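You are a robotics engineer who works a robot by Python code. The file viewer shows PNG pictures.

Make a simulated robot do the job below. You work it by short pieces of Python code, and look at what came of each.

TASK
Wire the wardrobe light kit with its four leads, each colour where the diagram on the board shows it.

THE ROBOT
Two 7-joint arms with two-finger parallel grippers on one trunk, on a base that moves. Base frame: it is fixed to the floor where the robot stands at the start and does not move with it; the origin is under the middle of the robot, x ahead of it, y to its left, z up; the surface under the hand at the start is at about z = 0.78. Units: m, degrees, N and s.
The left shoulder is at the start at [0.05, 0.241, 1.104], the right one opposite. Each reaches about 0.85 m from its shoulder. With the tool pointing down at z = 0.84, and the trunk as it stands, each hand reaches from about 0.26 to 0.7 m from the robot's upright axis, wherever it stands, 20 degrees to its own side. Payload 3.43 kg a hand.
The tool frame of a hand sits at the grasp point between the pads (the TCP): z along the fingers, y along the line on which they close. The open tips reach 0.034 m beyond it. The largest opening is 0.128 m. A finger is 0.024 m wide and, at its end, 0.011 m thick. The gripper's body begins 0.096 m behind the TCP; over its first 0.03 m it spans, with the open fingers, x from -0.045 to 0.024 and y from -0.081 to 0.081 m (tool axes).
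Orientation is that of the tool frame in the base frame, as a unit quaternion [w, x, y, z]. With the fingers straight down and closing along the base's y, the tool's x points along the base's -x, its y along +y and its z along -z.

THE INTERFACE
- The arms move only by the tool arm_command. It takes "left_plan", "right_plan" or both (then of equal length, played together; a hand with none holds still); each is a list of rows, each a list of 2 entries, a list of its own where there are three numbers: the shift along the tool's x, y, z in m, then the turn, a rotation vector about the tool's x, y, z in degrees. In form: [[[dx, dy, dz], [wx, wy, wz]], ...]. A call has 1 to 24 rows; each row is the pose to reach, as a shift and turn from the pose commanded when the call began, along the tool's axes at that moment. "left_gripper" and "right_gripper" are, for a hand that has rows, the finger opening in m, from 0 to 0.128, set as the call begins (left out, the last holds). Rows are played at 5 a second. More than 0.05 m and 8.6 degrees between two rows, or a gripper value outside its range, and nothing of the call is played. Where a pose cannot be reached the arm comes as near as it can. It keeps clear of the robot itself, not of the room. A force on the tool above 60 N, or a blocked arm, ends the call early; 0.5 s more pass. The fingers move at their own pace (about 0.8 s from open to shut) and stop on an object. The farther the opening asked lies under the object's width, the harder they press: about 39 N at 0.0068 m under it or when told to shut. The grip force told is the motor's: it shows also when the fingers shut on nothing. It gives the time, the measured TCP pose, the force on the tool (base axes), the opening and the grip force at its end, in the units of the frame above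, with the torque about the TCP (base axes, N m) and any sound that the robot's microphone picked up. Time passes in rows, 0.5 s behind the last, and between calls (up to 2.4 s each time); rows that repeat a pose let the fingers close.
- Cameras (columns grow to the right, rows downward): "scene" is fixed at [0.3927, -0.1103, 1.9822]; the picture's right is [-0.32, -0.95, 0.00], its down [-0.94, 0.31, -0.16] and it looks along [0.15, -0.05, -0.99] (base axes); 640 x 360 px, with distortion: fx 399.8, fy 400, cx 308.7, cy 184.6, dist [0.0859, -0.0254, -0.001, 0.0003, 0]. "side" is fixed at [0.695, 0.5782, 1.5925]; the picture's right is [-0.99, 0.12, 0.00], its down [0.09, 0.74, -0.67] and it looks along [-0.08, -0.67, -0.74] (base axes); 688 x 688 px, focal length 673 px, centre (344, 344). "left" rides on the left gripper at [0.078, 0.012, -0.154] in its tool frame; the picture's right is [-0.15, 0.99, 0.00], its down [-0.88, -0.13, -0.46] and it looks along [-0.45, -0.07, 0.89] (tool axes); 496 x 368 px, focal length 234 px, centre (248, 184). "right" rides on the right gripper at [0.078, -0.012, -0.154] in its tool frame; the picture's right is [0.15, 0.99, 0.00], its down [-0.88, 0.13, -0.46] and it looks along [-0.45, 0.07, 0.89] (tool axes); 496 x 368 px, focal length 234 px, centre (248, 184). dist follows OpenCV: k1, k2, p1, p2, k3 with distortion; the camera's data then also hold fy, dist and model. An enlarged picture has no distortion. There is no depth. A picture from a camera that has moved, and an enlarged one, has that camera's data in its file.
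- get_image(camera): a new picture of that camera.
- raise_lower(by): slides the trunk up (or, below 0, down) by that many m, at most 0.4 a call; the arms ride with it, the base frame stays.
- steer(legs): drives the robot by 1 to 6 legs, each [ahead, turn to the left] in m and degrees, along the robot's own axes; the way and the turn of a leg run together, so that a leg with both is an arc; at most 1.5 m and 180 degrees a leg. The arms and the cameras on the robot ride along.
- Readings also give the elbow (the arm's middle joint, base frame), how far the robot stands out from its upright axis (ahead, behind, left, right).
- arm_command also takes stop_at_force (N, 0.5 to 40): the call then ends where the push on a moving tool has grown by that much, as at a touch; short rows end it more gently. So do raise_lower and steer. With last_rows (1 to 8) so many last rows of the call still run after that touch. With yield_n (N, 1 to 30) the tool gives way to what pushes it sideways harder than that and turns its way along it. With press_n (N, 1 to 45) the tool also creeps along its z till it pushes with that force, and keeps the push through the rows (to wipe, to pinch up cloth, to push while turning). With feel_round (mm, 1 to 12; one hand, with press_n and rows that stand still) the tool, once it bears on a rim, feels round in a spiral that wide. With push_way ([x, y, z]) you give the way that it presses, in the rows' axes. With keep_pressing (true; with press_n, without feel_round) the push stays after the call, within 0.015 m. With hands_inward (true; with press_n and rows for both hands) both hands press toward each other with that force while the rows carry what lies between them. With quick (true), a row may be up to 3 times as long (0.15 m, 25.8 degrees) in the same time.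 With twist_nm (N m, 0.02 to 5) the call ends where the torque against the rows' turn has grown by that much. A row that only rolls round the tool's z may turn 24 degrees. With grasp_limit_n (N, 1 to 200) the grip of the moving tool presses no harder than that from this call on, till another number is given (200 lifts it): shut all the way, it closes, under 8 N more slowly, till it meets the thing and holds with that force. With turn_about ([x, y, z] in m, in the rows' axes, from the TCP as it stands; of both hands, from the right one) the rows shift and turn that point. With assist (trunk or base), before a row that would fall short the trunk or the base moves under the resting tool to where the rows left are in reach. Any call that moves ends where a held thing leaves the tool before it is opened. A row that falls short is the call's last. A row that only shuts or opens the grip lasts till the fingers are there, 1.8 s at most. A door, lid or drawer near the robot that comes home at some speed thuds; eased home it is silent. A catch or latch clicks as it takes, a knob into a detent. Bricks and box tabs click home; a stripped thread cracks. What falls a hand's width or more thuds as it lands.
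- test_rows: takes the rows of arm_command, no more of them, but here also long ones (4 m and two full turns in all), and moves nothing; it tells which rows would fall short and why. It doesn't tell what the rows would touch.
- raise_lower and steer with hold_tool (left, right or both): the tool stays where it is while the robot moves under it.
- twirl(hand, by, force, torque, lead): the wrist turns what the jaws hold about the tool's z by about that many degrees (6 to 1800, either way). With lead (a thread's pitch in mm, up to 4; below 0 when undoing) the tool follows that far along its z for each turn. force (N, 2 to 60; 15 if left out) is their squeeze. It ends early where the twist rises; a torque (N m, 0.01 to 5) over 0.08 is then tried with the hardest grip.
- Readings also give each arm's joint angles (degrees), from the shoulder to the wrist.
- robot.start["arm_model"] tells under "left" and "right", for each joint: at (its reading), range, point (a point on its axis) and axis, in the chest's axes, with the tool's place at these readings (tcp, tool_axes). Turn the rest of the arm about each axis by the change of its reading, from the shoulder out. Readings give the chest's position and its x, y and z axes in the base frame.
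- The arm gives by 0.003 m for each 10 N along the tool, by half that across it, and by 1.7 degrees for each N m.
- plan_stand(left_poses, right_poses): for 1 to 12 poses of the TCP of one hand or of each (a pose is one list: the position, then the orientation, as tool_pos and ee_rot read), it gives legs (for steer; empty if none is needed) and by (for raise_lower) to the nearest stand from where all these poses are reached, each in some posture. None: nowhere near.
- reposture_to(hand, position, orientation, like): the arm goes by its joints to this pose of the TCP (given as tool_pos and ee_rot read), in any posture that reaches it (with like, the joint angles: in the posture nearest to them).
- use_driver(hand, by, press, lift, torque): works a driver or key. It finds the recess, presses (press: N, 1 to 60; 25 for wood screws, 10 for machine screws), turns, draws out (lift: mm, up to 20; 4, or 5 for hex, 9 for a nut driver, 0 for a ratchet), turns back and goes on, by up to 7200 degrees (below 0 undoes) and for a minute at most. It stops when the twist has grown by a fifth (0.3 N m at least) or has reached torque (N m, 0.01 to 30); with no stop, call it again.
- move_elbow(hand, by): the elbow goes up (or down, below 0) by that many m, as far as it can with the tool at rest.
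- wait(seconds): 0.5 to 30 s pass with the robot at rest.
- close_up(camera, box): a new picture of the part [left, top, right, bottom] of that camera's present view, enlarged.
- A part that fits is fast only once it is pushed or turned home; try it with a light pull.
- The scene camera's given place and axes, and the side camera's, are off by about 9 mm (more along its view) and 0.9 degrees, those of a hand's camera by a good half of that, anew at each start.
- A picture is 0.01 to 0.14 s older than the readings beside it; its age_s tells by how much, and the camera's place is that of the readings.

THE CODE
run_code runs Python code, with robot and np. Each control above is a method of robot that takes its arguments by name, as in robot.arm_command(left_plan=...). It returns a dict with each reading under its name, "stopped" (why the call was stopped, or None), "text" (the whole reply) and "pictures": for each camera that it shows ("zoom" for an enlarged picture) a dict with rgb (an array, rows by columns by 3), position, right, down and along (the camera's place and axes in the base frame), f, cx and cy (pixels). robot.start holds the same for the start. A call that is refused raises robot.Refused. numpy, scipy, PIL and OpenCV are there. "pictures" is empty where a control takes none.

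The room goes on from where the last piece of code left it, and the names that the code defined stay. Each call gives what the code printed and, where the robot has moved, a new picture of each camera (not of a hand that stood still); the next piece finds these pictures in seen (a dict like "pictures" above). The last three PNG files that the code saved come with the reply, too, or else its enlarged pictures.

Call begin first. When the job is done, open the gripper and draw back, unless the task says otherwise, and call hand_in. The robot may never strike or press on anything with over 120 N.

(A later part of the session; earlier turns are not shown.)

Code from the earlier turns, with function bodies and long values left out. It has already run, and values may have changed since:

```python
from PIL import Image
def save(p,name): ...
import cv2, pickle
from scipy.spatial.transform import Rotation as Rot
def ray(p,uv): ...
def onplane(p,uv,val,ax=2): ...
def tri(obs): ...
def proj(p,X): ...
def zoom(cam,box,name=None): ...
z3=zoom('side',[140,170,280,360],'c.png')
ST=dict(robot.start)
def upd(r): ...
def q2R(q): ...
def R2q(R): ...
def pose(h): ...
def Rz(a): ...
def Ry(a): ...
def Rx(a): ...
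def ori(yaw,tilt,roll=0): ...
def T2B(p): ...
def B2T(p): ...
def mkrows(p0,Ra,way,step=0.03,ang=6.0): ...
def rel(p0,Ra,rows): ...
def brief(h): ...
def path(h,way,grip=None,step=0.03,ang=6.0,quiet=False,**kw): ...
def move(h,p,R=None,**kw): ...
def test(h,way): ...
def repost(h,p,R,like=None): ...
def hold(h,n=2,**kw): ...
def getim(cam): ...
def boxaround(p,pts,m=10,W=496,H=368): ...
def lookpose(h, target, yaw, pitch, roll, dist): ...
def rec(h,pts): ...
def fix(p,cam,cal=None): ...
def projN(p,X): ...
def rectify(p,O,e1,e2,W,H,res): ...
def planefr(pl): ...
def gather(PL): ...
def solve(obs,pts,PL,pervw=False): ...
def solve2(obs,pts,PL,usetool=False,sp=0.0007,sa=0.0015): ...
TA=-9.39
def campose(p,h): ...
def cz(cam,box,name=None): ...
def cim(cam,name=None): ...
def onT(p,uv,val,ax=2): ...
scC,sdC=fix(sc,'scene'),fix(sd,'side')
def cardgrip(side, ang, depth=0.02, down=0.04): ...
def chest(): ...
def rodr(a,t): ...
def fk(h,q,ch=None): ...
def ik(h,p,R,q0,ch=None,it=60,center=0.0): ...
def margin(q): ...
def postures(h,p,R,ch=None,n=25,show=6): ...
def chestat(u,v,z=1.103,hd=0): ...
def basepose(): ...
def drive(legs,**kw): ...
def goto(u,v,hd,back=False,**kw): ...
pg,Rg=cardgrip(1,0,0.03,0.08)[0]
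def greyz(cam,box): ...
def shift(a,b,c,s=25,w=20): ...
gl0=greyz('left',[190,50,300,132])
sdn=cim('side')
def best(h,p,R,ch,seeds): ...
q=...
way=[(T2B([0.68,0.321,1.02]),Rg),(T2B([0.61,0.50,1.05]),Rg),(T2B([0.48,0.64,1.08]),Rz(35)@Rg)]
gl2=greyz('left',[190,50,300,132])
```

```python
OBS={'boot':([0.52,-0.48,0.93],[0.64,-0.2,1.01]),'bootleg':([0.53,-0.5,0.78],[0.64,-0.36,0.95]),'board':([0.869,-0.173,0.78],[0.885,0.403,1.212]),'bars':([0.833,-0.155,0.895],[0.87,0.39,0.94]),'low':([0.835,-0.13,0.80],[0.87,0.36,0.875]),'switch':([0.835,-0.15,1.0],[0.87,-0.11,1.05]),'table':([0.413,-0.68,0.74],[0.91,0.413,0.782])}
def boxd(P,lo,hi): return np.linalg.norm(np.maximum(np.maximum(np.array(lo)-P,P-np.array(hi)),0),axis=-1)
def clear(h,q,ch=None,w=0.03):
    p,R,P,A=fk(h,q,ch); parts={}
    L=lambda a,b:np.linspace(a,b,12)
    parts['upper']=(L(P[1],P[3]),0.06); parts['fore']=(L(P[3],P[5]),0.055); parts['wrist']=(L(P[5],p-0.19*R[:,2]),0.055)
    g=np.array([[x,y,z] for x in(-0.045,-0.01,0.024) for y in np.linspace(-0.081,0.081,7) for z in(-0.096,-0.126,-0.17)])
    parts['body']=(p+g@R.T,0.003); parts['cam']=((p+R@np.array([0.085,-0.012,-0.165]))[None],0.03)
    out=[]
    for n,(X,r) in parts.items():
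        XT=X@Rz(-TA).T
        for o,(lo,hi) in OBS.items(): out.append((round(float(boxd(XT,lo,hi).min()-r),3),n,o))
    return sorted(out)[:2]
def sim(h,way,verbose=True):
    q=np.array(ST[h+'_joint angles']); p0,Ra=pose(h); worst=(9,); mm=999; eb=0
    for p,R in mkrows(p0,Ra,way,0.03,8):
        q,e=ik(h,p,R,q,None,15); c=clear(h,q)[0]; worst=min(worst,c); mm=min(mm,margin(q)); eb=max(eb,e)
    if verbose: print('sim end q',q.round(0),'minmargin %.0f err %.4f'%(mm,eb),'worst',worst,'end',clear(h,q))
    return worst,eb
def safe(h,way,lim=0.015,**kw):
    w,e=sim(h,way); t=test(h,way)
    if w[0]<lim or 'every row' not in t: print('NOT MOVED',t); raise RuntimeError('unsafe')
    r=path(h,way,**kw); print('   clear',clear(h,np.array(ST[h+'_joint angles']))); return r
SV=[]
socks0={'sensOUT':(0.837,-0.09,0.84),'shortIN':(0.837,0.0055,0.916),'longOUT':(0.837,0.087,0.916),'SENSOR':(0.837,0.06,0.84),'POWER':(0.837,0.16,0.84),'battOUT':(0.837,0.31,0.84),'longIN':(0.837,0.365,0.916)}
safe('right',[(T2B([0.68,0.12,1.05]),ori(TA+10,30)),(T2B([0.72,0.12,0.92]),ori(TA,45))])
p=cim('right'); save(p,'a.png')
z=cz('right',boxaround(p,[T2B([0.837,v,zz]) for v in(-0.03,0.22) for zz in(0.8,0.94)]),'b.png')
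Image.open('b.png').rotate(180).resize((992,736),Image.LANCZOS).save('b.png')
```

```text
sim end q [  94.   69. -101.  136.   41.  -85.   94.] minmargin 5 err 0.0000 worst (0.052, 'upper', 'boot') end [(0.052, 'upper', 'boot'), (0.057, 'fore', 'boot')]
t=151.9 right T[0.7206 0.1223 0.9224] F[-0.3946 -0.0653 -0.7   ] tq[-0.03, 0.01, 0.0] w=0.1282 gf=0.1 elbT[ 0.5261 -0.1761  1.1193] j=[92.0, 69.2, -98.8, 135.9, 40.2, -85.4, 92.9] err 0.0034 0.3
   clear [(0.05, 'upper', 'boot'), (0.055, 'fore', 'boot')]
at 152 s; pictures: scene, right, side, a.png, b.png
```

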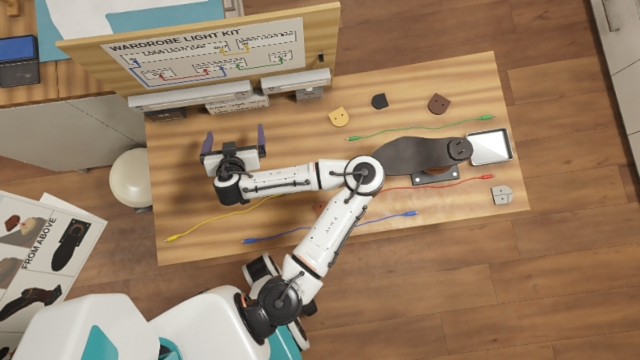

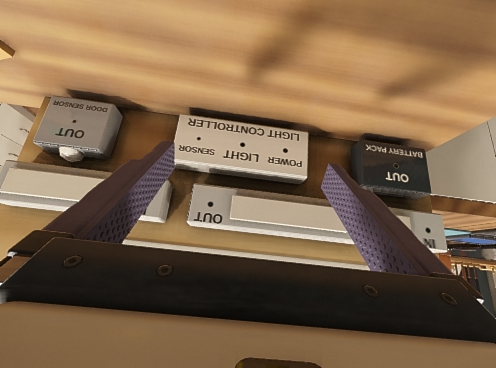

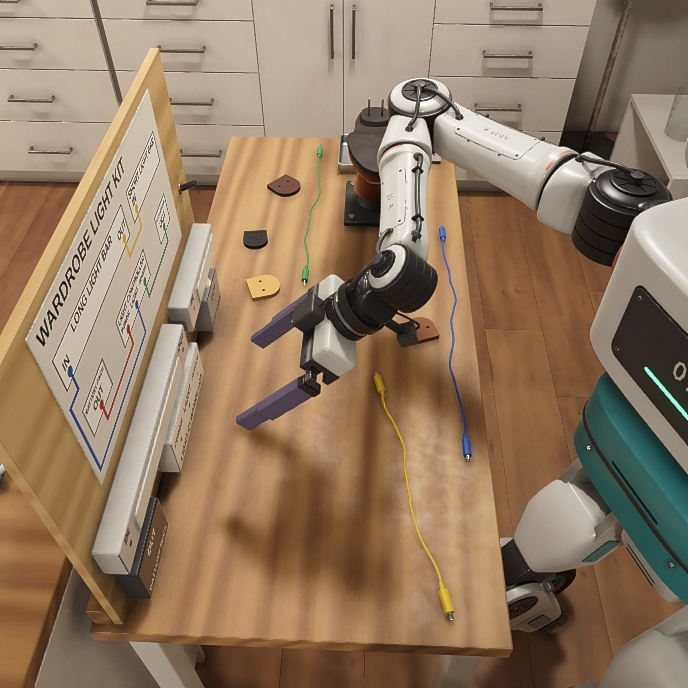

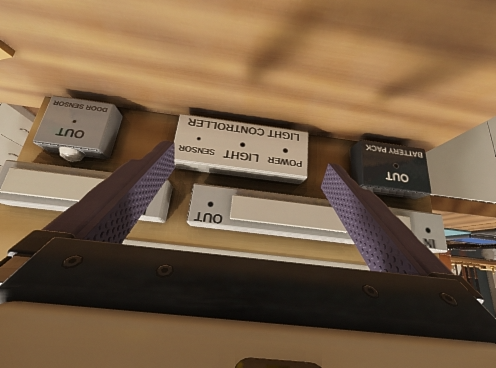

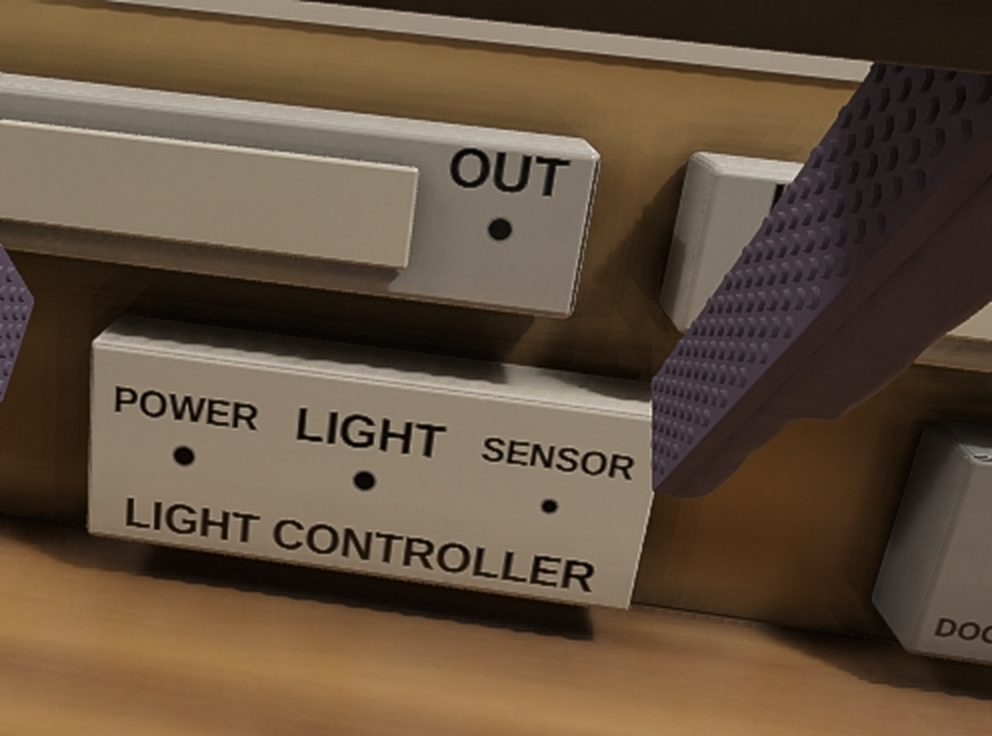

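```python
p=cim('right')
px={'sensOUT':(74,121),'SENSOR':(199,139),'LIGHT':(242,144),'POWER':(285,150),'battOUT':(396,166),'longOUT':(210,204),'longIN':(427,231)}
SK={k:onT(p,uv,0.837,0) for k,uv in px.items()}; SK['shortIN']=np.array([0.837,0.0055,0.916])
for k in SK: print(k,SK[k])
def zoomat(cam,X,half=41,p=None):
    p=p or cim(cam); u,v=proj(p,X); H,W=p['rgb'].shape[:2]; hy=half*H/W
    if not(8<u<W-8 and 8<v<H-8): return None
    u=np.clip(u,half,W-half); v=np.clip(v,hy,H-hy)
    return cz(cam,[u-half,v-hy,u+half,v+hy])
def face(z,c,half=0.015,res=0.0001):
    n=int(2*half/res)+1
    return rectify(z,T2B(np.array(c)+[0,half,half]),T2B([0,-1,0]),T2B([0,0,-1]),n,n,res)
def findhole(z,c,r=0.003):
    im=face(z,c); g=cv2.cvtColor(im,cv2.COLOR_RGB2GRAY).astype(np.float32); g=cv2.GaussianBlur(g,(0,0),2)
    bestv=None
    for rr in range(18,36,2):
        n=rr+10; yy,xx=np.mgrid[-n:n+1,-n:n+1]; d=np.hypot(xx,yy)
        t=np.clip(d-rr+.5,0,1).astype(np.float32)
        m=cv2.matchTemplate(g,t,cv2.TM_CCOEFF_NORMED); Y,Xx=np.mgrid[:m.shape[0],:m.shape[1]]
        m[np.hypot(Xx+n-150,Y+n-150)>50]=-1
        _,mv,_,(x,y)=cv2.minMaxLoc(m)
        if bestv is None or mv>bestv[0]: bestv=(mv,x+n,y+n,rr)
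    mv,x,y,rr=bestv
    cv2.circle(im,(x,y),rr,(255,0,0),1)
    X=np.array(c)+[0,0.015-x*0.0001,0.015-y*0.0001]
    return X,mv,rr,im
HO={k:[] for k in SK}
def survey(keys):
    p=cim('right'); ims=[]
    for k in keys:
        z=zoomat('right',T2B(SK[k]),p=p)
        if z is None: continue
        X,mv,rr,im=findhole(z,SK[k]); print(' ',k,X,round(mv,2),rr)
        cv2.putText(im,k,(3,15),0,0.5,(255,255,0),1); ims.append(im)
        if mv>0.75: HO[k].append((z,proj(z,T2B(X))))
    while len(ims)<8: ims.append(np.zeros_like(ims[0]))
    return np.hstack(ims)[::2,::2]
rows=[survey(list(SK))]
for pp,R in[((0.72,0.0,0.93),ori(TA+5,35)),((0.75,0.03,0.98),ori(TA+5,25)),((0.75,0.20,0.98),ori(TA,25)),((0.73,0.31,0.92),ori(TA,40)),((0.77,0.33,0.97),ori(TA,30))]:
    safe('right',[(T2B(pp),R)]); hold('right',2); rows.append(survey(list(SK)))
Image.fromarray(np.vstack(rows)).save('a.png')
for k in SK:
    if len(HO[k])>1: X,e=tri(HO[k]); print(k,B2T(X),e)
```

```text
sensOUT [ 0.837  -0.097   0.8324]
SENSOR [0.837  0.0594 0.8334]
LIGHT [0.837  0.1155 0.8321]
POWER [0.837  0.1734 0.8322]
battOUT [0.837  0.3295 0.8331]
longOUT [0.837  0.0861 0.9169]
longIN [0.837  0.3627 0.9182]
shortIN [0.837  0.0055 0.916 ]
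  sensOUT [ 0.837  -0.0964  0.8329] 0.97 22
  SENSOR [0.837  0.059  0.8329] 0.94 24
  LIGHT [0.837  0.1164 0.8329] 0.95 34
  POWER [0.837  0.1739 0.8329] 0.95 34
  battOUT [0.837  0.3295 0.8329] 0.77 30
  longOUT [0.837  0.0867 0.9171] 0.96 32
  longIN [0.837  0.3642 0.9172] 0.96 32
  shortIN [0.837  0.0031 0.9137] 0.59 18
sim end q [ 97.  96. -95. 132.  62. -71.  57.] minmargin 7 err 0.0000 worst (0.05, 'upper', 'boot') end [(0.067, 'fore', 'boot'), (0.092, 'upper', 'boot')]
t=153.3 right T[0.7202 0.0004 0.9297] F[ 0.3123 -0.0497 -0.6   ] tq[0.02, 0.03, 0.02] w=0.1282 gf=0.1 elbT[ 0.4053 -0.2547  1.1101] j=[95.3, 95.9, -92.6, 131.4, 62.6, -71.4, 56.6] err 0.0005 0.3
   clear [(0.064, 'fore', 'boot'), (0.089, 'upper', 'boot')]
  sensOUT [ 0.837  -0.0972  0.8355] 0.43 18
  SENSOR [0.837  0.0572 0.8328] 0.94 24
  LIGHT [0.837  0.1147 0.8329] 0.95 34
  POWER [0.837  0.1731 0.8319] 0.56 24
  battOUT [0.837  0.3281 0.8327] 0.76 30
  longOUT [0.837  0.0851 0.9171] 0.96 32
  longIN [0.837  0.3629 0.917 ] 0.96 32
  shortIN [0.837  0.0057 0.9171] 0.96 32
sim end q [101.  81. -86. 116.  78. -87.  52.] minmargin 17 err 0.0000 worst (0.063, 'upper', 'boot') end [(0.063, 'upper', 'boot'), (0.068, 'fore', 'boot')]
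t=154.9 right T[0.751  0.0312 0.9784] F[-0.4273  0.1321  0.3   ] tq[0.0, -0.01, 0.05] w=0.1282 gf=0.1 elbT[ 0.4807 -0.2166  1.1294] j=[100.1, 80.3, -86.1, 115.7, 78.0, -86.6, 51.5] err 0.0022 0.4
   clear [(0.067, 'upper', 'boot'), (0.072, 'fore', 'boot')]
  sensOUT [ 0.837  -0.0969  0.8341] 0.97 22
  SENSOR [0.837 0.058 0.834] 0.94 24
  LIGHT [0.837  0.1152 0.8341] 0.95 34
  POWER [0.837  0.1727 0.834 ] 0.95 34
  battOUT [0.837  0.3279 0.8339] 0.77 28
  longOUT [0.837  0.0856 0.9179] 0.97 32
  longIN [0.837  0.3626 0.9179] 0.96 32
  shortIN [0.837  0.0066 0.9179] 0.97 32
sim end q [100.  50. -88. 108.  74. -93.  79.] minmargin 22 err 0.0000 worst (0.066, 'upper', 'boot') end [(0.116, 'body', 'board'), (0.12, 'upper', 'boot')]
t=157.0 right T[0.7501 0.2008 0.9793] F[-0.2152 -1.1505 -0.2   ] tq[-0.01, -0.04, -0.03] w=0.1282 gf=0.0 elbT[ 0.5834 -0.0872  1.1617] j=[102.4, 49.6, -91.1, 107.7, 75.6, -91.2, 78.9] err 0.0010 0.2
   clear [(0.115, 'body', 'board'), (0.126, 'upper', 'boot')]
  sensOUT [ 0.837  -0.094   0.8346] 0.97 22
  SENSOR [0.837  0.0608 0.8345] 0.94 24
  LIGHT [0.837  0.118  0.8346] 0.95 34
  POWER [0.837  0.1753 0.8345] 0.95 34
  battOUT [0.837  0.3306 0.8344] 0.76 30
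  longOUT [0.837  0.0892 0.92  ] 0.48 18
  longIN [0.837  0.3642 0.9191] 0.33 18
  shortIN [0.837  0.0094 0.9185] 0.96 32
sim end q [ 96.  30. -99. 109.  53. -91. 103.] minmargin 24 err 0.0000 worst (0.125, 'body', 'board') end [(0.151, 'body', 'bars'), (0.163, 'body', 'board')]
t=159.0 right T[0.7297 0.3081 0.921 ] F[-0.1639  0.3783  0.6   ] tq[-0.01, 0.05, -0.03] w=0.1282 gf=0.1 elbT[0.6095 0.0121 1.1461] j=[96.3, 30.2, -100.1, 109.2, 53.6, -90.2, 103.3] err 0.0022 0.2
   clear [(0.152, 'body', 'bars'), (0.163, 'body', 'board')]
  SENSOR [0.837  0.0611 0.8326] 0.94 24
  LIGHT [0.837  0.1185 0.8326] 0.95 34
  POWER [0.837  0.176  0.8326] 0.95 34
  battOUT [0.837  0.3316 0.8323] 0.78 30
  longOUT [0.837  0.0888 0.9168] 0.96 32
  longIN [0.837  0.3664 0.9166] 0.96 32
sim end q [100.  26. -94.  90.  69. -89.  86.] minmargin 26 err 0.0000 worst (0.105, 'body', 'board') end [(0.105, 'body', 'board'), (0.139, 'wrist', 'board')]
t=161.3 right T[0.7707 0.3276 0.9695] F[-0.5422  0.2144 -0.3   ] tq[0.0, 0.02, 0.0] w=0.1282 gf=0.0 elbT[0.6121 0.0333 1.1604] j=[99.3, 26.5, -92.7, 90.0, 68.5, -89.0, 85.4] err 0.0025 0.3
   clear [(0.103, 'body', 'board'), (0.137, 'wrist', 'board')]
  SENSOR [0.837  0.0611 0.8344] 0.94 24
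  LIGHT [0.837  0.1183 0.8344] 0.95 34
  POWER [0.837  0.1755 0.8342] 0.95 34
  battOUT [0.837  0.3307 0.8337] 0.76 30
  longOUT [0.837  0.0887 0.9183] 0.96 32
  longIN [0.837  0.3655 0.9178] 0.96 32
sensOUT [ 0.8398 -0.0981  0.8313] [0.0004, 0.0002, 0.0004]
SENSOR [0.8398 0.0585 0.8312] [0.0003, 0.0005, 0.0003, 0.0007, 0.0003, 0.0007]
LIGHT [0.8397 0.1165 0.8312] [0.0002, 0.0003, 0.0002, 0.0007, 0.0003, 0.0007]
POWER [0.8394 0.1746 0.8315] [0.0002, 0.0002, 0.0006, 0.0004, 0.0007]
battOUT [0.8394 0.3315 0.8313] [0.0004, 0.0003, 0.0002, 0.0007, 0.0005, 0.0007]
longOUT [0.8395 0.0864 0.9163] [0.0003, 0.0002, 0.0003, 0.0004, 0.0004]
longIN [0.8393 0.3664 0.9162] [0.0005, 0.0001, 0.0001, 0.0006, 0.0004]
shortIN [0.8405 0.0064 0.9156] [0.0003, 0.0004, 0.0002]
at 162 s; pictures: scene, right, side, a.png
```

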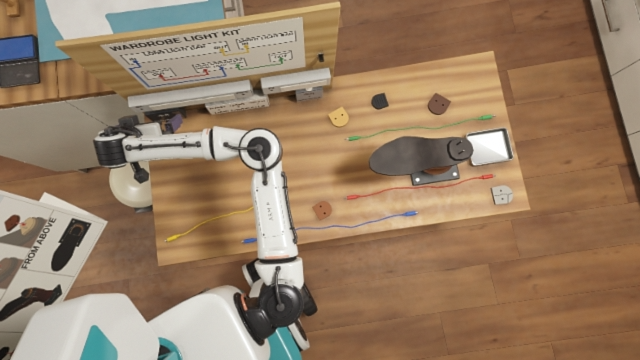

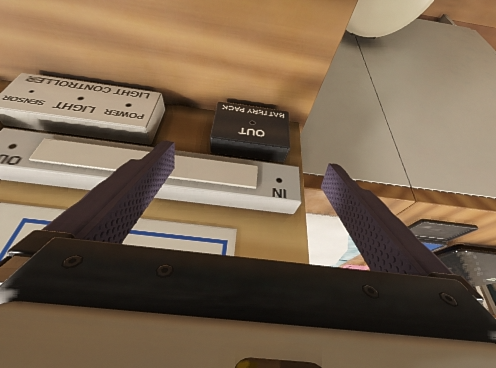

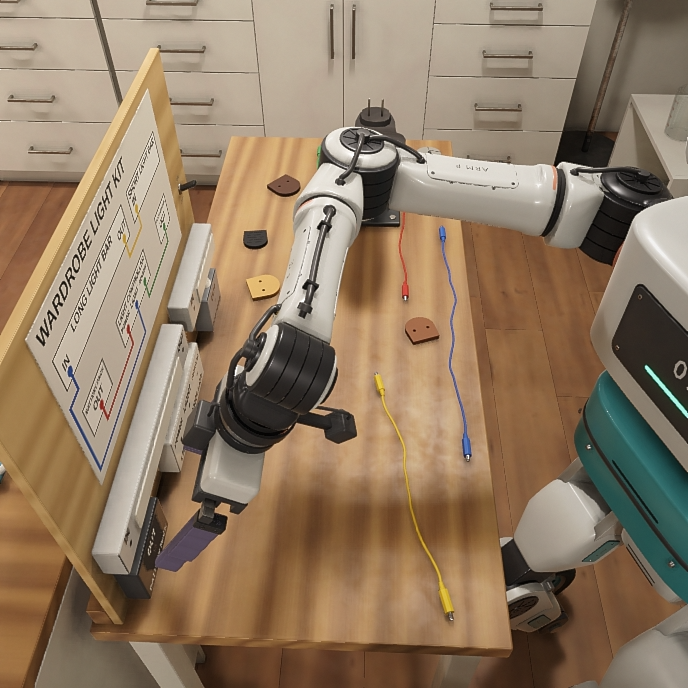

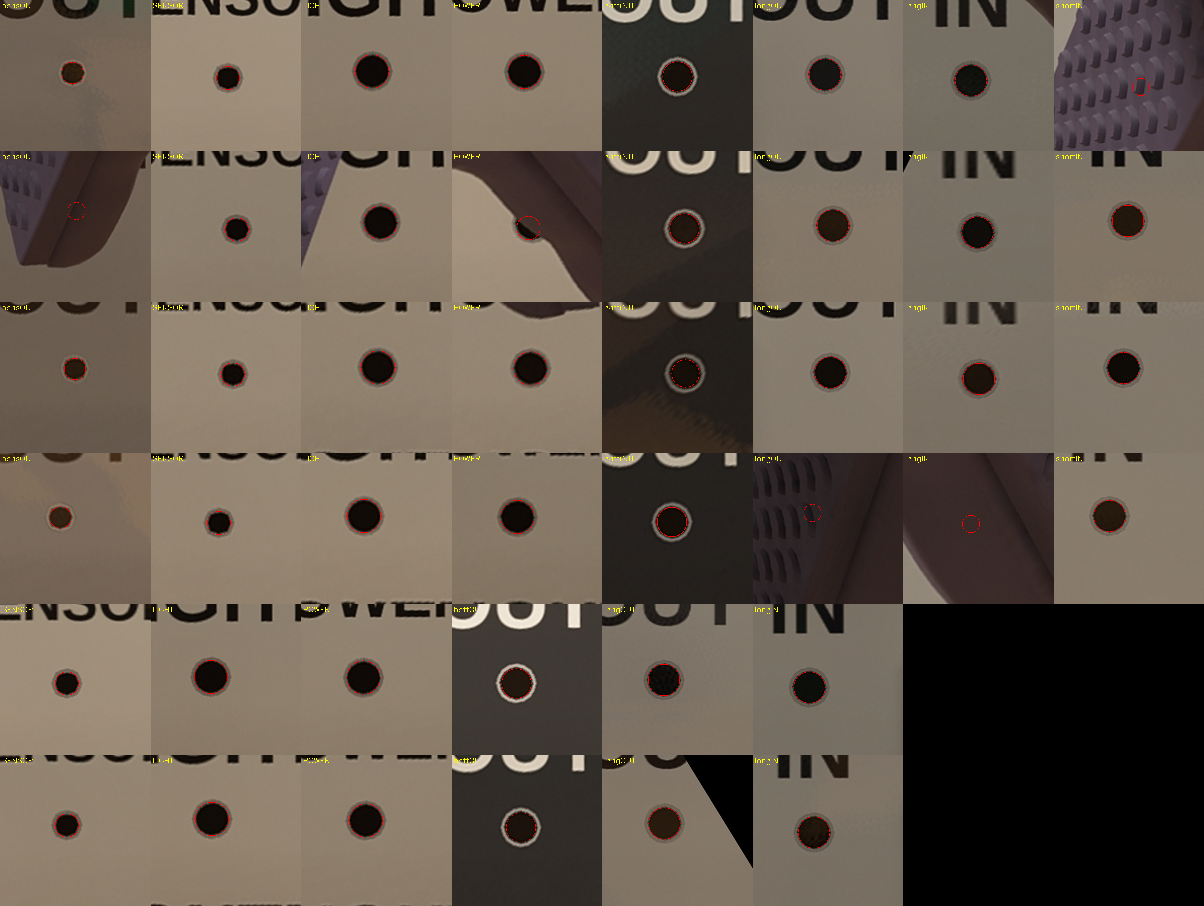

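```python
UF=0.8396
SK={'sensOUT':(-0.0981,0.8313),'SENSOR':(0.0585,0.8313),'LIGHT':(0.1165,0.8313),'POWER':(0.1745,0.8313),'battOUT':(0.3315,0.8313),'longOUT':(0.0864,0.9163),'longIN':(0.3664,0.9163),'shortIN':(0.0064,0.9163)}
SK={k:np.array([UF,*v]) for k,v in SK.items()}
zsd=cz('side',[100,380,330,620],'c.png')
safe('right',[(T2B([0.72,0.1,1.0]),ori(TA,20)),(T2B([0.70,-0.08,0.97]),ori(TA-20,15))])
p=cim('right')
zg=zoomat('right',T2B([0.70,-0.215,0.787]),p=p); save(zg,'a.png')
zg2=zoomat('side',T2B([0.70,-0.215,0.787]),half=57); save(zg2,'b.png')
print(tri([(fix(z3,'side'),(292,46)),(scC,(321,59))]),B2T(tri([(fix(z3,'side'),(292,46)),(scC,(321,59))])[0]))
```

```text
sim end q [104.  93. -88. 115.  83. -98.  62.] minmargin 17 err 0.0000 worst (0.073, 'body', 'boot') end [(0.073, 'body', 'boot'), (0.081, 'fore', 'boot')]
t=165.8 right T[ 0.701  -0.0795  0.9716] F[-0.2307 -0.4436  0.4   ] tq[0.02, 0.03, 0.01] w=0.1282 gf=0.0 elbT[ 0.4232 -0.2485  1.1201] j=[100.1, 92.6, -83.7, 114.6, 82.7, -98.3, 61.8] err 0.0019 0.2
   clear [(0.073, 'body', 'boot'), (0.08, 'fore', 'boot')]
(array([ 0.8129, -0.268 ,  1.0353]), [0.0032, 0.0032]) [ 0.8457 -0.1318  1.0353]
at 166 s; pictures: scene, right, side, c.png, a.png, b.png
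```

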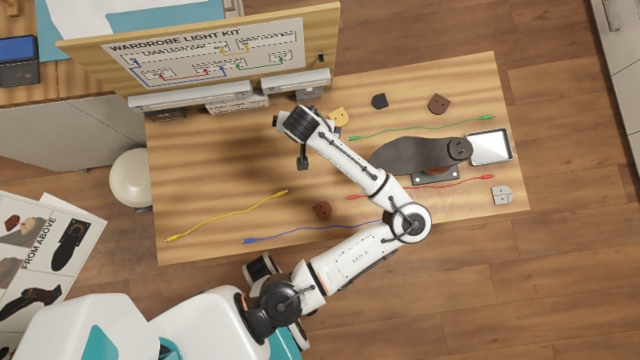

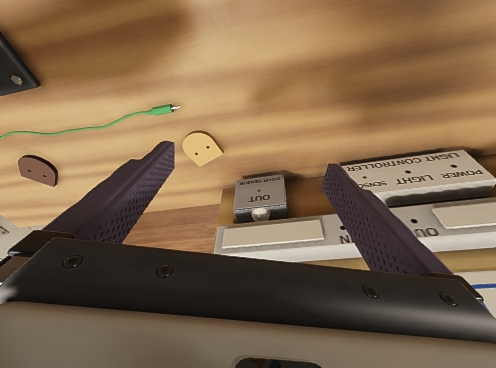

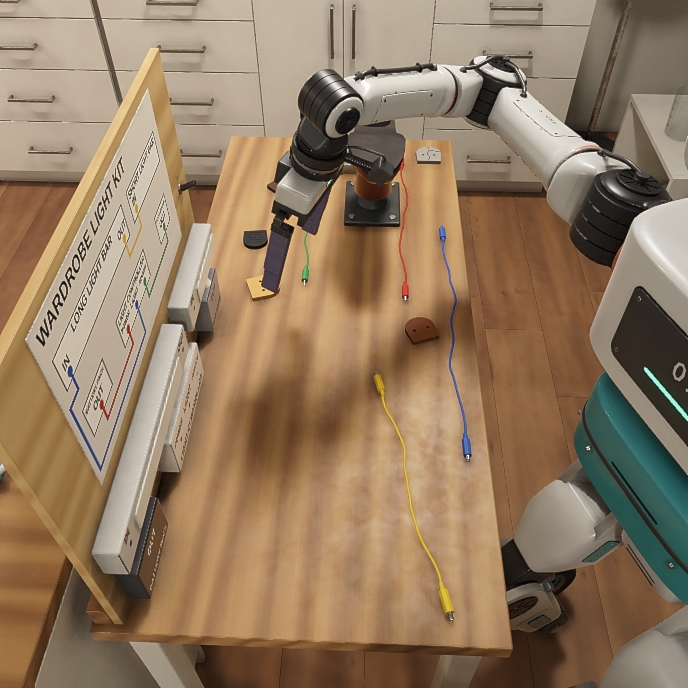

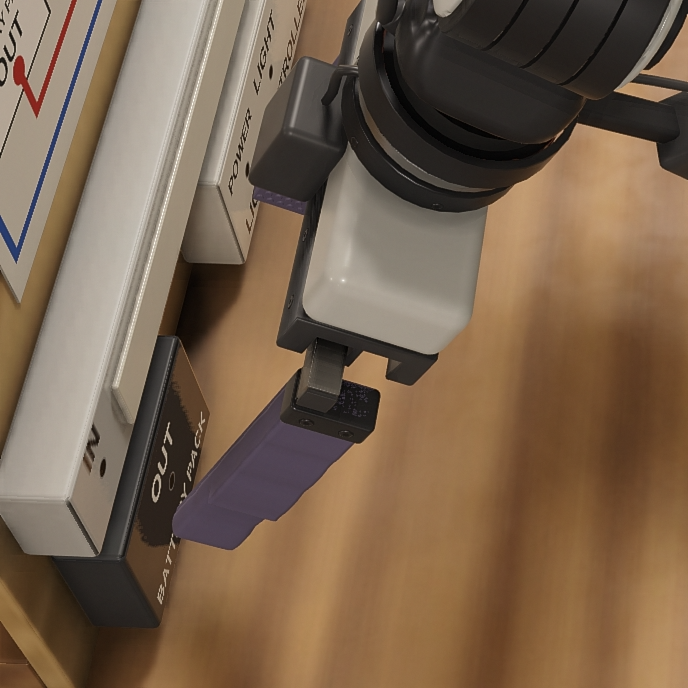

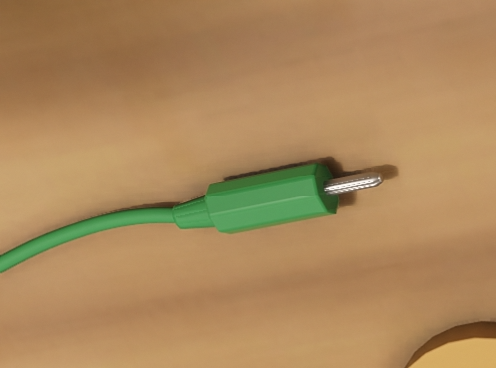

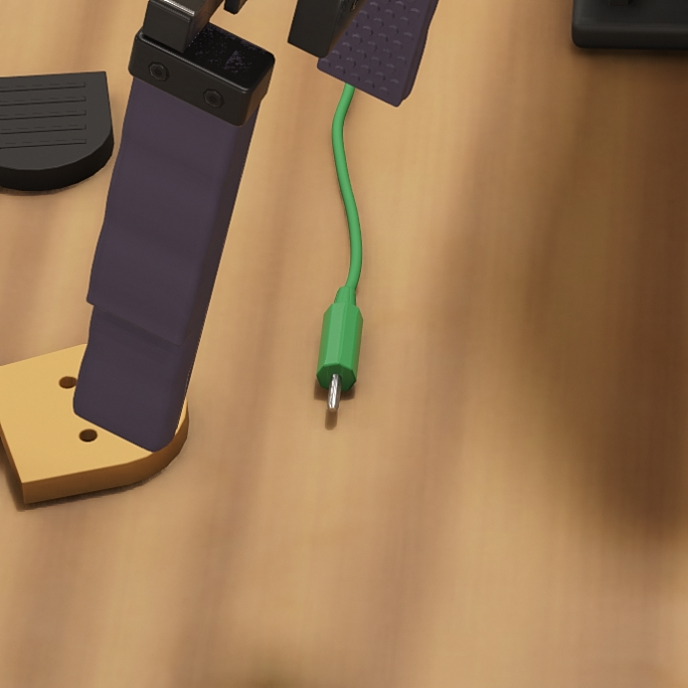

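```python
G={}
for k,(a,b) in {'tip':((384,179),(333,413)),'base':((325,187),(336,377)),'rear':((212,208),(343,310)),'relief':((176,215),(347,289))}.items():
    X,e=tri([(zg,a),(zg2,b)]); G[k]=onT(zg,a,0.7873); print(k,B2T(X),e,G[k])
print([np.linalg.norm(G[a]-G[b]) for a,b in(('tip','base'),('base','rear'),('rear','relief'))])
OBS['switch']=([0.838,-0.145,1.015],[0.87,-0.118,1.045])
safe('right',[(T2B([0.72,0.03,0.86]),ori(TA,15))],grip=0.0)
r=move('right',T2B([0.72,0.03,0.825]),ori(TA,15))
r=move('right',T2B([0.72,0.03,0.810]),ori(TA,15),step=0.001,stop_at_force=3)
r=hold('right',3); print(brief('right'))
p,R=pose('right'); print('lowest corner',min((p+R@[s*0.012,0,0.034])[2] for s in(1,-1)))
zf=cz('right',[205,115,287,177],'a.png'); zoomat('side',p+R@[0,0,0.02],half=57); 
save(zoomat('side',p+R@[0,0,0.02],half=57),'b.png')
print(proj(zf,p+R@[0.012,0,0.034]),proj(zf,p+R@[-0.012,0,0.034]),proj(zf,p+R@[0.012,0,0.0]))
r=move('right',T2B([0.72,0.03,0.87]),ori(TA,15))
```

```text
tip [ 0.7025 -0.1811  0.7908] [0.0015, 0.0015] [ 0.7053 -0.1833  0.7873]
base [ 0.7021 -0.1954  0.7913] [0.0008, 0.0008] [ 0.7045 -0.1977  0.7873]
rear [ 0.7019 -0.2234  0.7923] [0.0004, 0.0004] [ 0.7042 -0.2265  0.7873]
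relief [ 0.7015 -0.232   0.7931] [0.0006, 0.0006] [ 0.7041 -0.2358  0.7873]
[np.float64(0.014440293265229649), np.float64(0.028747691863056497), np.float64(0.009364982515736898)]
sim end q [ 89.  80. -94. 116.  75. -78.  60.] minmargin 20 err 0.0000 worst (0.047, 'fore', 'boot') end [(0.047, 'fore', 'boot'), (0.048, 'upper', 'boot')]
t=167.6 right T[0.7194 0.0313 0.8591] F[0.609  0.6075 0.4   ] tq[0.04, 0.0, -0.01] w=0.0 gf=30.6 elbT[ 0.4845 -0.2146  1.1137] j=[86.8, 79.5, -92.4, 115.6, 74.4, -77.8, 60.2] err 0.0017 0.4
   clear [(0.049, 'fore', 'boot'), (0.05, 'upper', 'boot')]
t=168.5 right T[0.7187 0.0288 0.8248] F[-0.9377 -0.4591  0.4   ] tq[-0.04, 0.01, -0.01] w=0.0 gf=30.3 elbT[ 0.4854 -0.2109  1.1048] j=[82.7, 79.3, -94.3, 115.2, 70.3, -72.6, 61.1] err 0.0017 0.5
STOPPED stopped in row 12 (right hand): the force on the tool changed by as much as was asked; the commanded pose now lies on the row's line, as far along as the tool got
t=171.4 right T[0.7207 0.0313 0.8175] F[-0.296  -0.0489  0.    ] tq[-0.01, 0.05, 0.0] w=0.0 gf=30.2 elbT[ 0.4889 -0.2119  1.1064] j=[81.4, 78.4, -94.7, 114.3, 69.3, -71.5, 62.2] err 0.0076 0.2
t=172.1 right T[0.7191 0.0304 0.8157] F[-0.4607 -0.2789  0.5   ] tq[0.03, 0.03, 0.02] w=0.0 gf=30.4 elbT[ 0.4892 -0.2109  1.1044] j=[81.4, 78.6, -94.7, 114.6, 69.2, -71.4, 62.3]
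lowest corner 0.7797471898361583
[284.6785 215.1323] [260.2573 367.4389] [289.8572 309.7907]
t=173.1 right T[0.7212 0.029  0.8714] F[-0.6906 -0.1142 -0.4   ] tq[0.02, 0.03, -0.02] w=0.0 gf=30.5 elbT[ 0.4837 -0.2125  1.1121] j=[86.2, 79.8, -89.3, 115.5, 75.4, -79.7, 59.2] err 0.0021 0.4
at 173 s; pictures: scene, right, side, a.png, b.png
```

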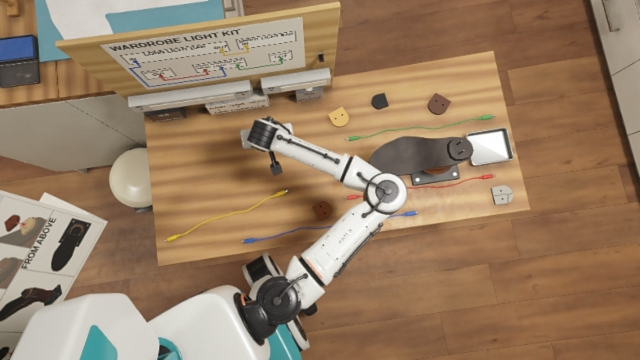

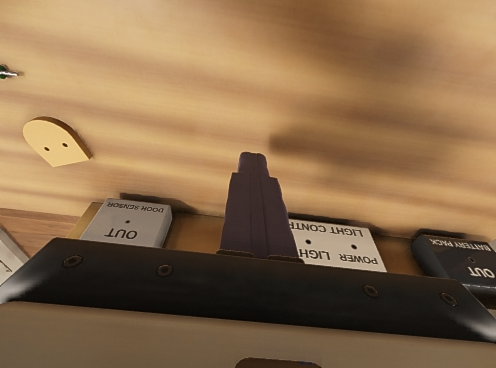

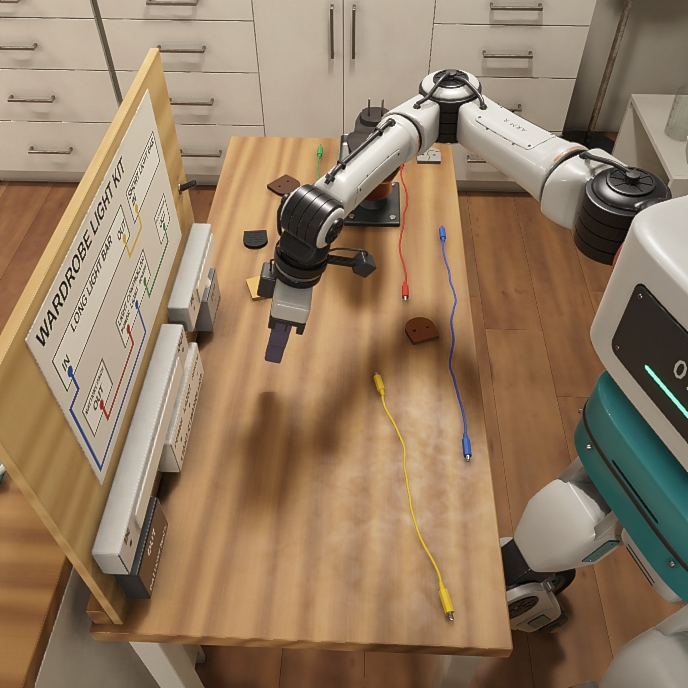

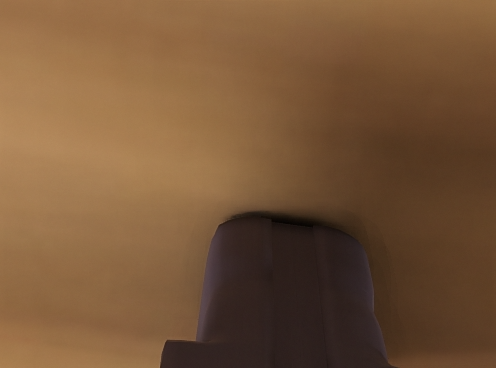

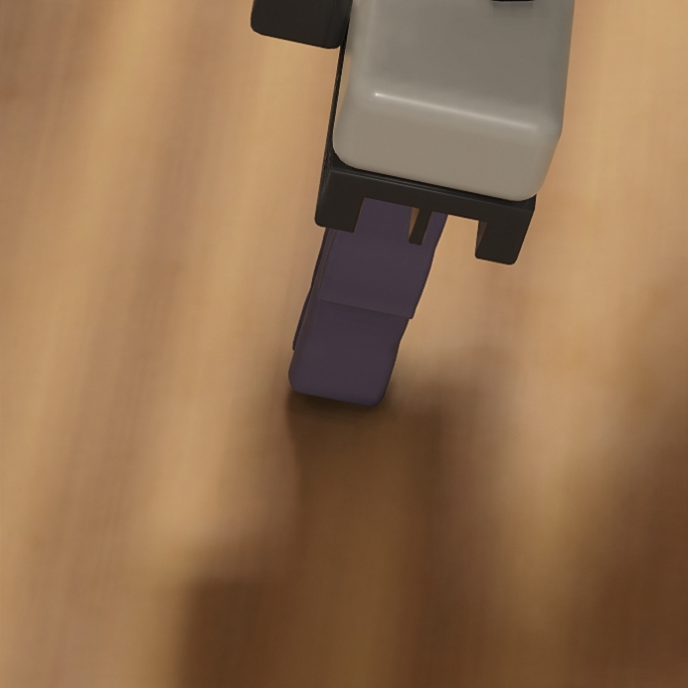

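```python
ZT=0.7808; ZP=ZT+0.006
CMD={}
def path(h,way,grip=None,step=0.03,ang=6.0,quiet=False,blend=0.35,**kw):
    if h not in CMD: CMD[h]=pose(h)
    rows=mkrows(*CMD[h],way,step,ang)
    while rows:
        ch,rows=rows[:24],rows[24:]
        a={h+'_plan':rel(*CMD[h],ch)}
        if grip is not None: a[h+'_gripper']=grip
        r=upd(robot.arm_command(**a,**kw))
        p,R=pose(h); pc,Rc=ch[-1]
        if r['stopped'] or np.linalg.norm(p-pc)>0.006:
            CMD[h]=(p,R); print('STOPPED',r['stopped']); break
        CMD[h]=(pc+blend*(p-pc),Rc@Rot.from_rotvec(blend*Rot.from_matrix(Rc.T@R).as_rotvec()).as_matrix())
    for l in r['text'].split('\n'):
        if 'sound' in l or 'heard' in l or 'click' in l or 'thud' in l: print('!!',l)
    p,R=pose(h)
    e=np.linalg.norm(p-way[-1][0]); ea=np.degrees(np.linalg.norm(Rot.from_matrix(R.T@way[-1][1]).as_rotvec()))
    if not quiet or e>0.003 or ea>1.5: print(brief(h),'err %.4f %.1f'%(e,ea))
    return r
def grippose(c,yaw,tilt,back=0.003,gap=0.0015):
    R=ori(TA+yaw,tilt); f=np.array([np.cos(np.radians(yaw)),np.sin(np.radians(yaw)),0])
    E=np.array([c[0],c[1],ZT+gap+0.012*abs(np.sin(np.radians(tilt)))])-back*f
    return T2B(E)-0.034*R[:,2]-0.001*R[:,1],R
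pg1,Rg1=grippose((0.7035,-0.211),-90,20,back=0)
way=[(T2B([0.71,-0.05,0.92]),ori(TA-45,20)),(pg1-0.07*Rg1[:,2],Rg1)]
sim('right',way+[(pg1,Rg1)]); print(test('right',way+[(pg1,Rg1)]))
safe('right',way,grip=0.035)
p=cim('right'); z=zoomat('right',T2B([0.7035,-0.211,ZP]),half=60,p=p); save(z,'a.png')
```

```text
sim end q [ 81.  90. -95.  96.  71. -86. 122.] minmargin 17 err 0.0000 worst (-0.003, 'body', 'boot') end [(-0.002, 'body', 'boot'), (0.013, 'fore', 'boot')]
every row is in reach
sim end q [ 87.  89. -89. 100.  73. -98. 122.] minmargin 17 err 0.0000 worst (0.012, 'body', 'boot') end [(0.012, 'body', 'boot'), (0.05, 'fore', 'boot')]
NOT MOVED every row is in reach
Traceback (most recent call last):
  File "code33", line 29, in <module>
    safe('right',way,grip=0.035)
    ~~~~^^^^^^^^^^^^^^^^^^^^^^^^
  File "code29", line 23, in safe
    if w[0]<lim or 'every row' not in t: print('NOT MOVED',t); raise RuntimeError('unsafe')
                                                               ^^^^^^^^^^^^^^^^^^^^^^^^^^^^
RuntimeError: unsafe
at 173 s; pictures: scene, side
```

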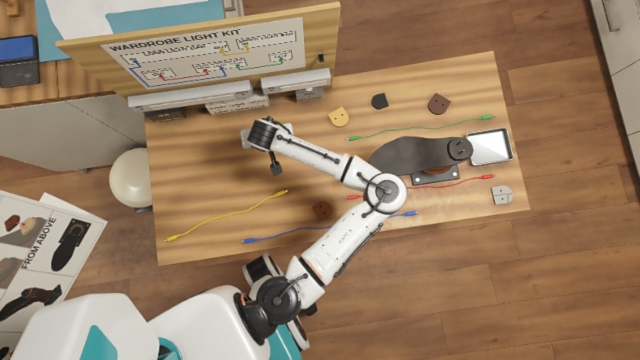

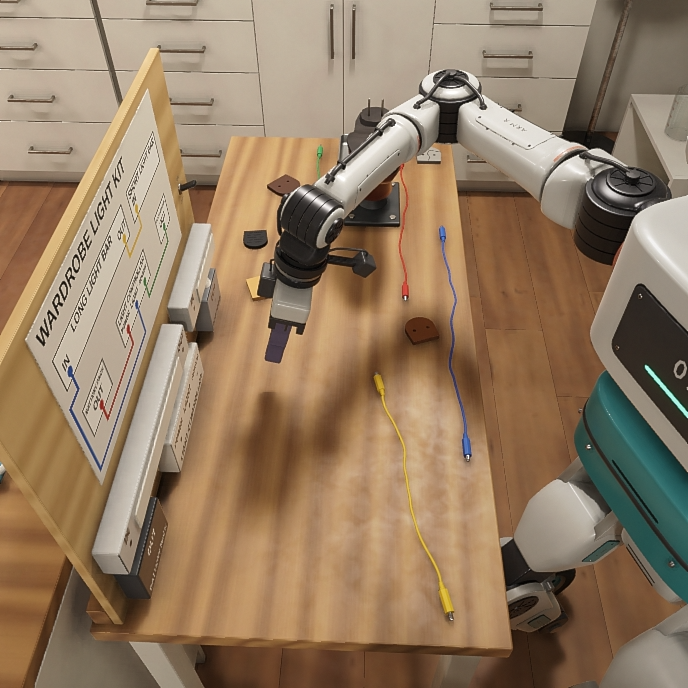

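```python
for uv in[(369,165),(378,149),(385,174),(405,137),(415,175),(472,148)]: print(onT(scC,uv,1.0))
r=upd(robot.raise_lower(by=0.08)); print(r['stopped'],ST['chest position'],ST['trunk travel left (down, up)']); CMD.clear()
pg1,Rg1=grippose((0.7035,-0.209),-90,32,back=0)
way=[(T2B([0.71,-0.05,0.92]),ori(TA-45,25)),(pg1-0.06*Rg1[:,2],Rg1)]
sim('right',way+[(pg1,Rg1)]); print(test('right',way+[(pg1,Rg1)]))
safe('right',way,grip=0.035)
p=cim('right'); z=zoomat('right',T2B([0.7035,-0.211,ZP]),half=60,p=p); save(z,'a.png')
```

```text
[ 0.5742 -0.2097  1.    ]
[ 0.6107 -0.2386  1.    ]
[ 0.5459 -0.2445  1.    ]
[ 0.6302 -0.3096  1.    ]
[ 0.5322 -0.3159  1.    ]
[ 0.5768 -0.464   1.    ]
None [0.2028, 0.213, 1.1975] [-0.37, 0.031]
sim end q [  72.   78. -102.   92.   59.  -82.  136.] minmargin 23 err 0.0000 worst (0.02, 'body', 'boot') end [(0.02, 'body', 'boot'), (0.047, 'body', 'bars')]
every row is in reach
sim end q [ 77.  79. -99.  99.  61. -92. 137.] minmargin 23 err 0.0000 worst (0.047, 'body', 'bars') end [(0.047, 'body', 'bars'), (0.051, 'body', 'boot')]
t=178.7 right T[ 0.7019 -0.1582  0.8663] F[0.1157 0.5259 0.8   ] tq[0.02, 0.06, -0.01] w=0.035 gf=0.0 elbT[ 0.4849 -0.2137  1.1722] j=[72.4, 79.0, -93.8, 99.1, 60.3, -92.5, 136.8] err 0.0024 0.3
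   clear [(0.048, 'body', 'bars'), (0.05, 'body', 'boot')]
at 179 s; pictures: scene, right, left, side, a.png
```

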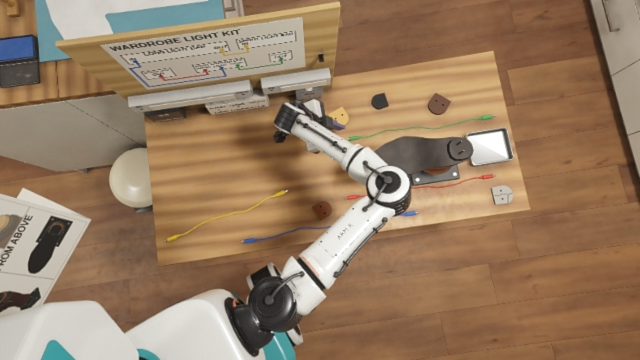

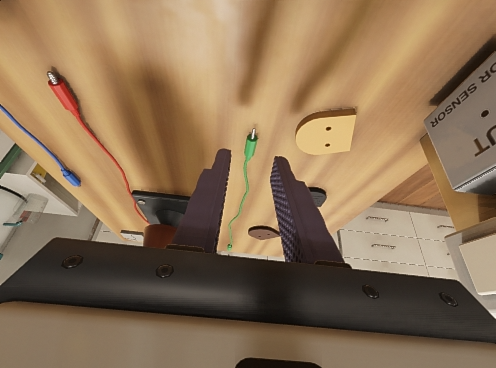

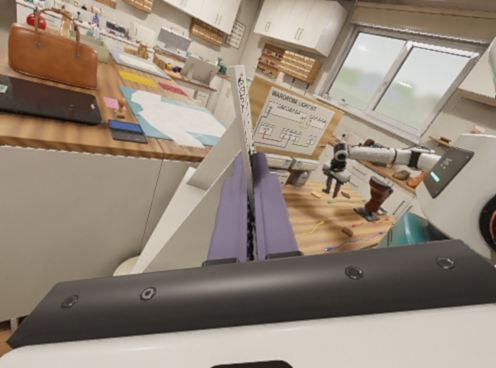

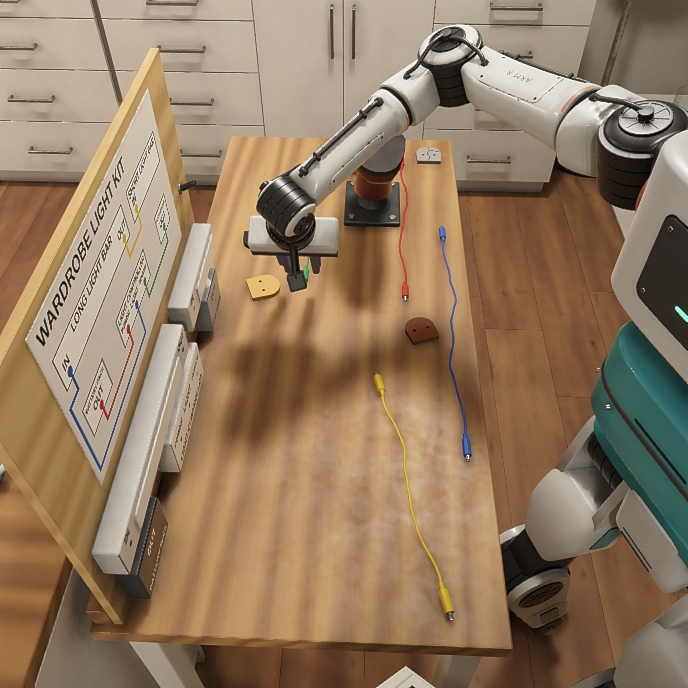

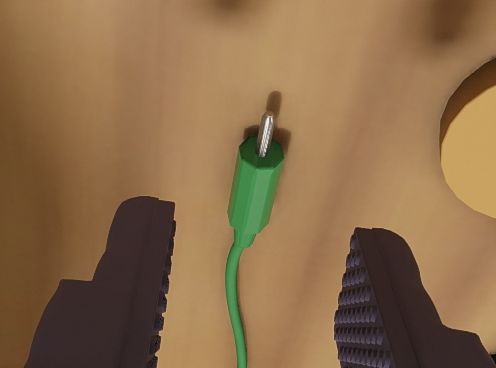

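```python
print(onT(z,(263,155),ZP),onT(z,(267,112),ZP))
r=move('right',pg1-0.015*Rg1[:,2],Rg1,step=0.015)
r=move('right',pg1,Rg1,step=0.004,stop_at_force=5)
r=hold('right',5,right_gripper=0.0); print(brief('right'))
save(cz('right',[195,110,315,199]),'a.png')
way=[(pg1+[0,0,0.02],Rg1),(pg1+T2B([0,0.15,0.02]),Rg1),(pg1+T2B([0,0.30,0.02]),ori(TA-80,25))]
safe('right',way,step=0.02)
```

```text
[ 0.7056 -0.1986  0.7868] [ 0.7044 -0.1834  0.7868]
t=179.8 right T[ 0.7015 -0.1846  0.8298] F[-0.2478 -0.9532  0.8   ] tq[0.0, 0.02, 0.0] w=0.035 gf=0.1 elbT[ 0.4844 -0.2122  1.1677] j=[69.6, 78.5, -98.0, 94.1, 59.0, -84.5, 136.5] err 0.0019 0.2
t=181.1 right T[ 0.7021 -0.1901  0.8168] F[-0.0987 -0.0163 -1.    ] tq[-0.01, 0.01, 0.0] w=0.035 gf=0.1 elbT[ 0.4872 -0.21    1.1677] j=[68.1, 78.1, -98.4, 92.2, 58.7, -82.1, 136.2] err 0.0012 0.3
t=182.6 right T[ 0.7022 -0.19    0.8167] F[0.0831 0.7233 0.3   ] tq[0.02, -0.01, 0.01] w=0.0106 gf=38.7 elbT[ 0.4872 -0.21    1.1677] j=[68.1, 78.1, -98.4, 92.2, 58.7, -82.1, 136.2]
sim end q [ 72.  44. -93.  94.  65. -98. 154.] minmargin 16 err 0.0000 worst (0.019, 'body', 'boot') end [(0.048, 'body', 'bars'), (0.072, 'body', 'low')]
t=186.7 right T[0.704  0.1062 0.8371] F[ 0.2626 -0.362  -0.8   ] tq[0.0, 0.0, -0.01] w=0.0106 gf=39.4 elbT[ 0.5866 -0.0675  1.1297] j=[73.4, 44.6, -94.1, 94.1, 65.7, -97.9, 154.2] err 0.0032 0.2
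   clear [(0.045, 'body', 'bars'), (0.07, 'body', 'low')]
at 187 s; pictures: scene, right, side, a.png
```

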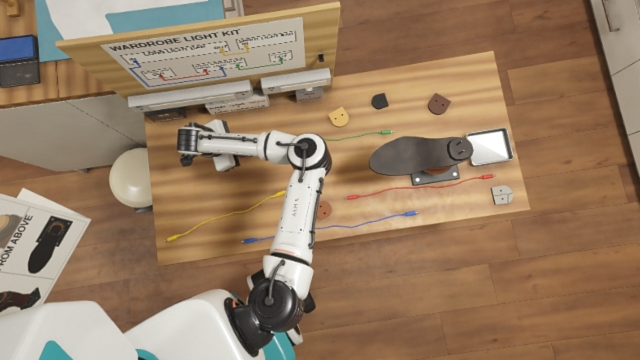

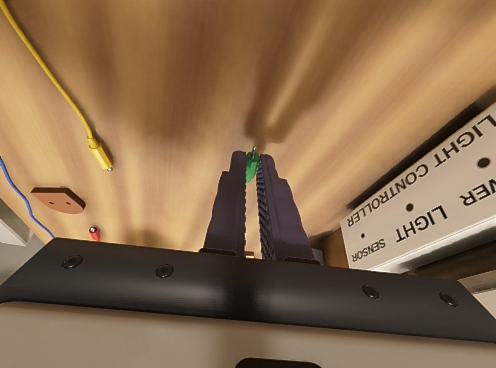

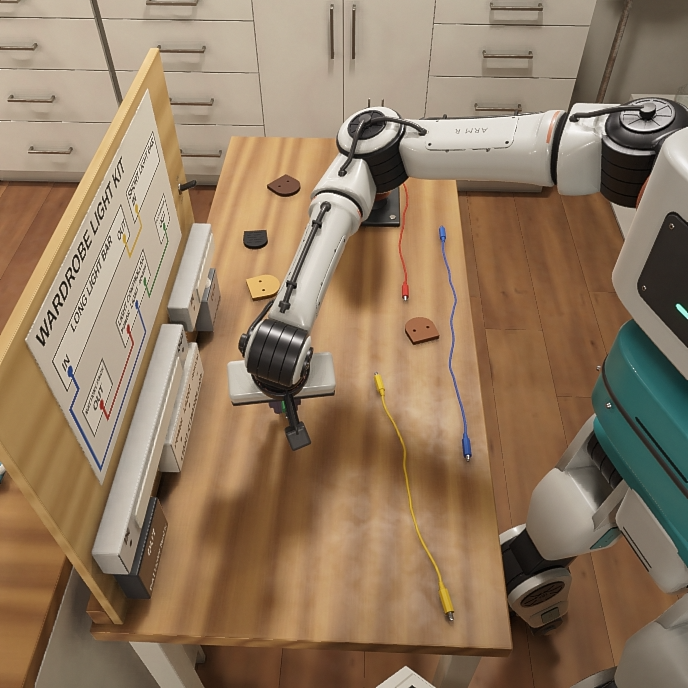

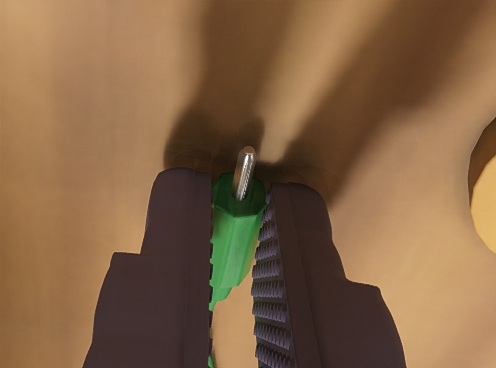

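```python
pe,Re=grippose((0.69,0.29),-70,25,back=0)
safe('right',[(pe+[0,0,0.02],Re)],step=0.02)
r=move('right',pe+[0,0,0.001],Re,step=0.005,stop_at_force=5)
r=hold('right',4,right_gripper=0.03)
safe('right',[(pe+[0,0,0.06],Re),(T2B([0.70,-0.04,0.90]),ori(TA-90,18))])
```

```text
sim end q [  74.   12.  -94.   71.   66. -101.  153.] minmargin 14 err 0.0000 worst (0.05, 'body', 'bars') end [(0.07, 'body', 'bars'), (0.098, 'body', 'low')]
t=189.1 right T[0.6874 0.3064 0.8403] F[-0.2633 -0.2463 -0.8   ] tq[0.02, 0.01, 0.0] w=0.0106 gf=38.6 elbT[0.5926 0.1117 1.1173] j=[75.0, 11.5, -93.7, 70.1, 66.6, -100.8, 152.2] err 0.0050 0.3
   clear [(0.067, 'body', 'bars'), (0.097, 'body', 'low')]
t=190.4 right T[0.6856 0.3027 0.819 ] F[-0.5252  0.724   0.7   ] tq[0.0, 0.05, -0.02] w=0.0106 gf=39.0 elbT[0.5887 0.1091 1.1104] j=[73.4, 11.1, -95.5, 68.9, 66.0, -98.2, 152.5] err 0.0015 0.3
sim end q [ 77.  74. -89. 105.  73. -95. 144.] minmargin 10 err 0.0000 worst (0.065, 'body', 'bars') end [(0.065, 'body', 'bars'), (0.084, 'body', 'switch')]
t=194.8 right T[ 0.7011 -0.041   0.9005] F[ 0.9206 -0.0505  0.3   ] tq[0.0, 0.01, 0.0] w=0.0295 gf=0.0 elbT[ 0.5077 -0.1937  1.1767] j=[75.4, 73.4, -86.5, 104.4, 72.7, -95.4, 143.8] err 0.0015 0.2
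   clear [(0.065, 'body', 'bars'), (0.083, 'body', 'switch')]
at 195 s; pictures: scene, right, side
```

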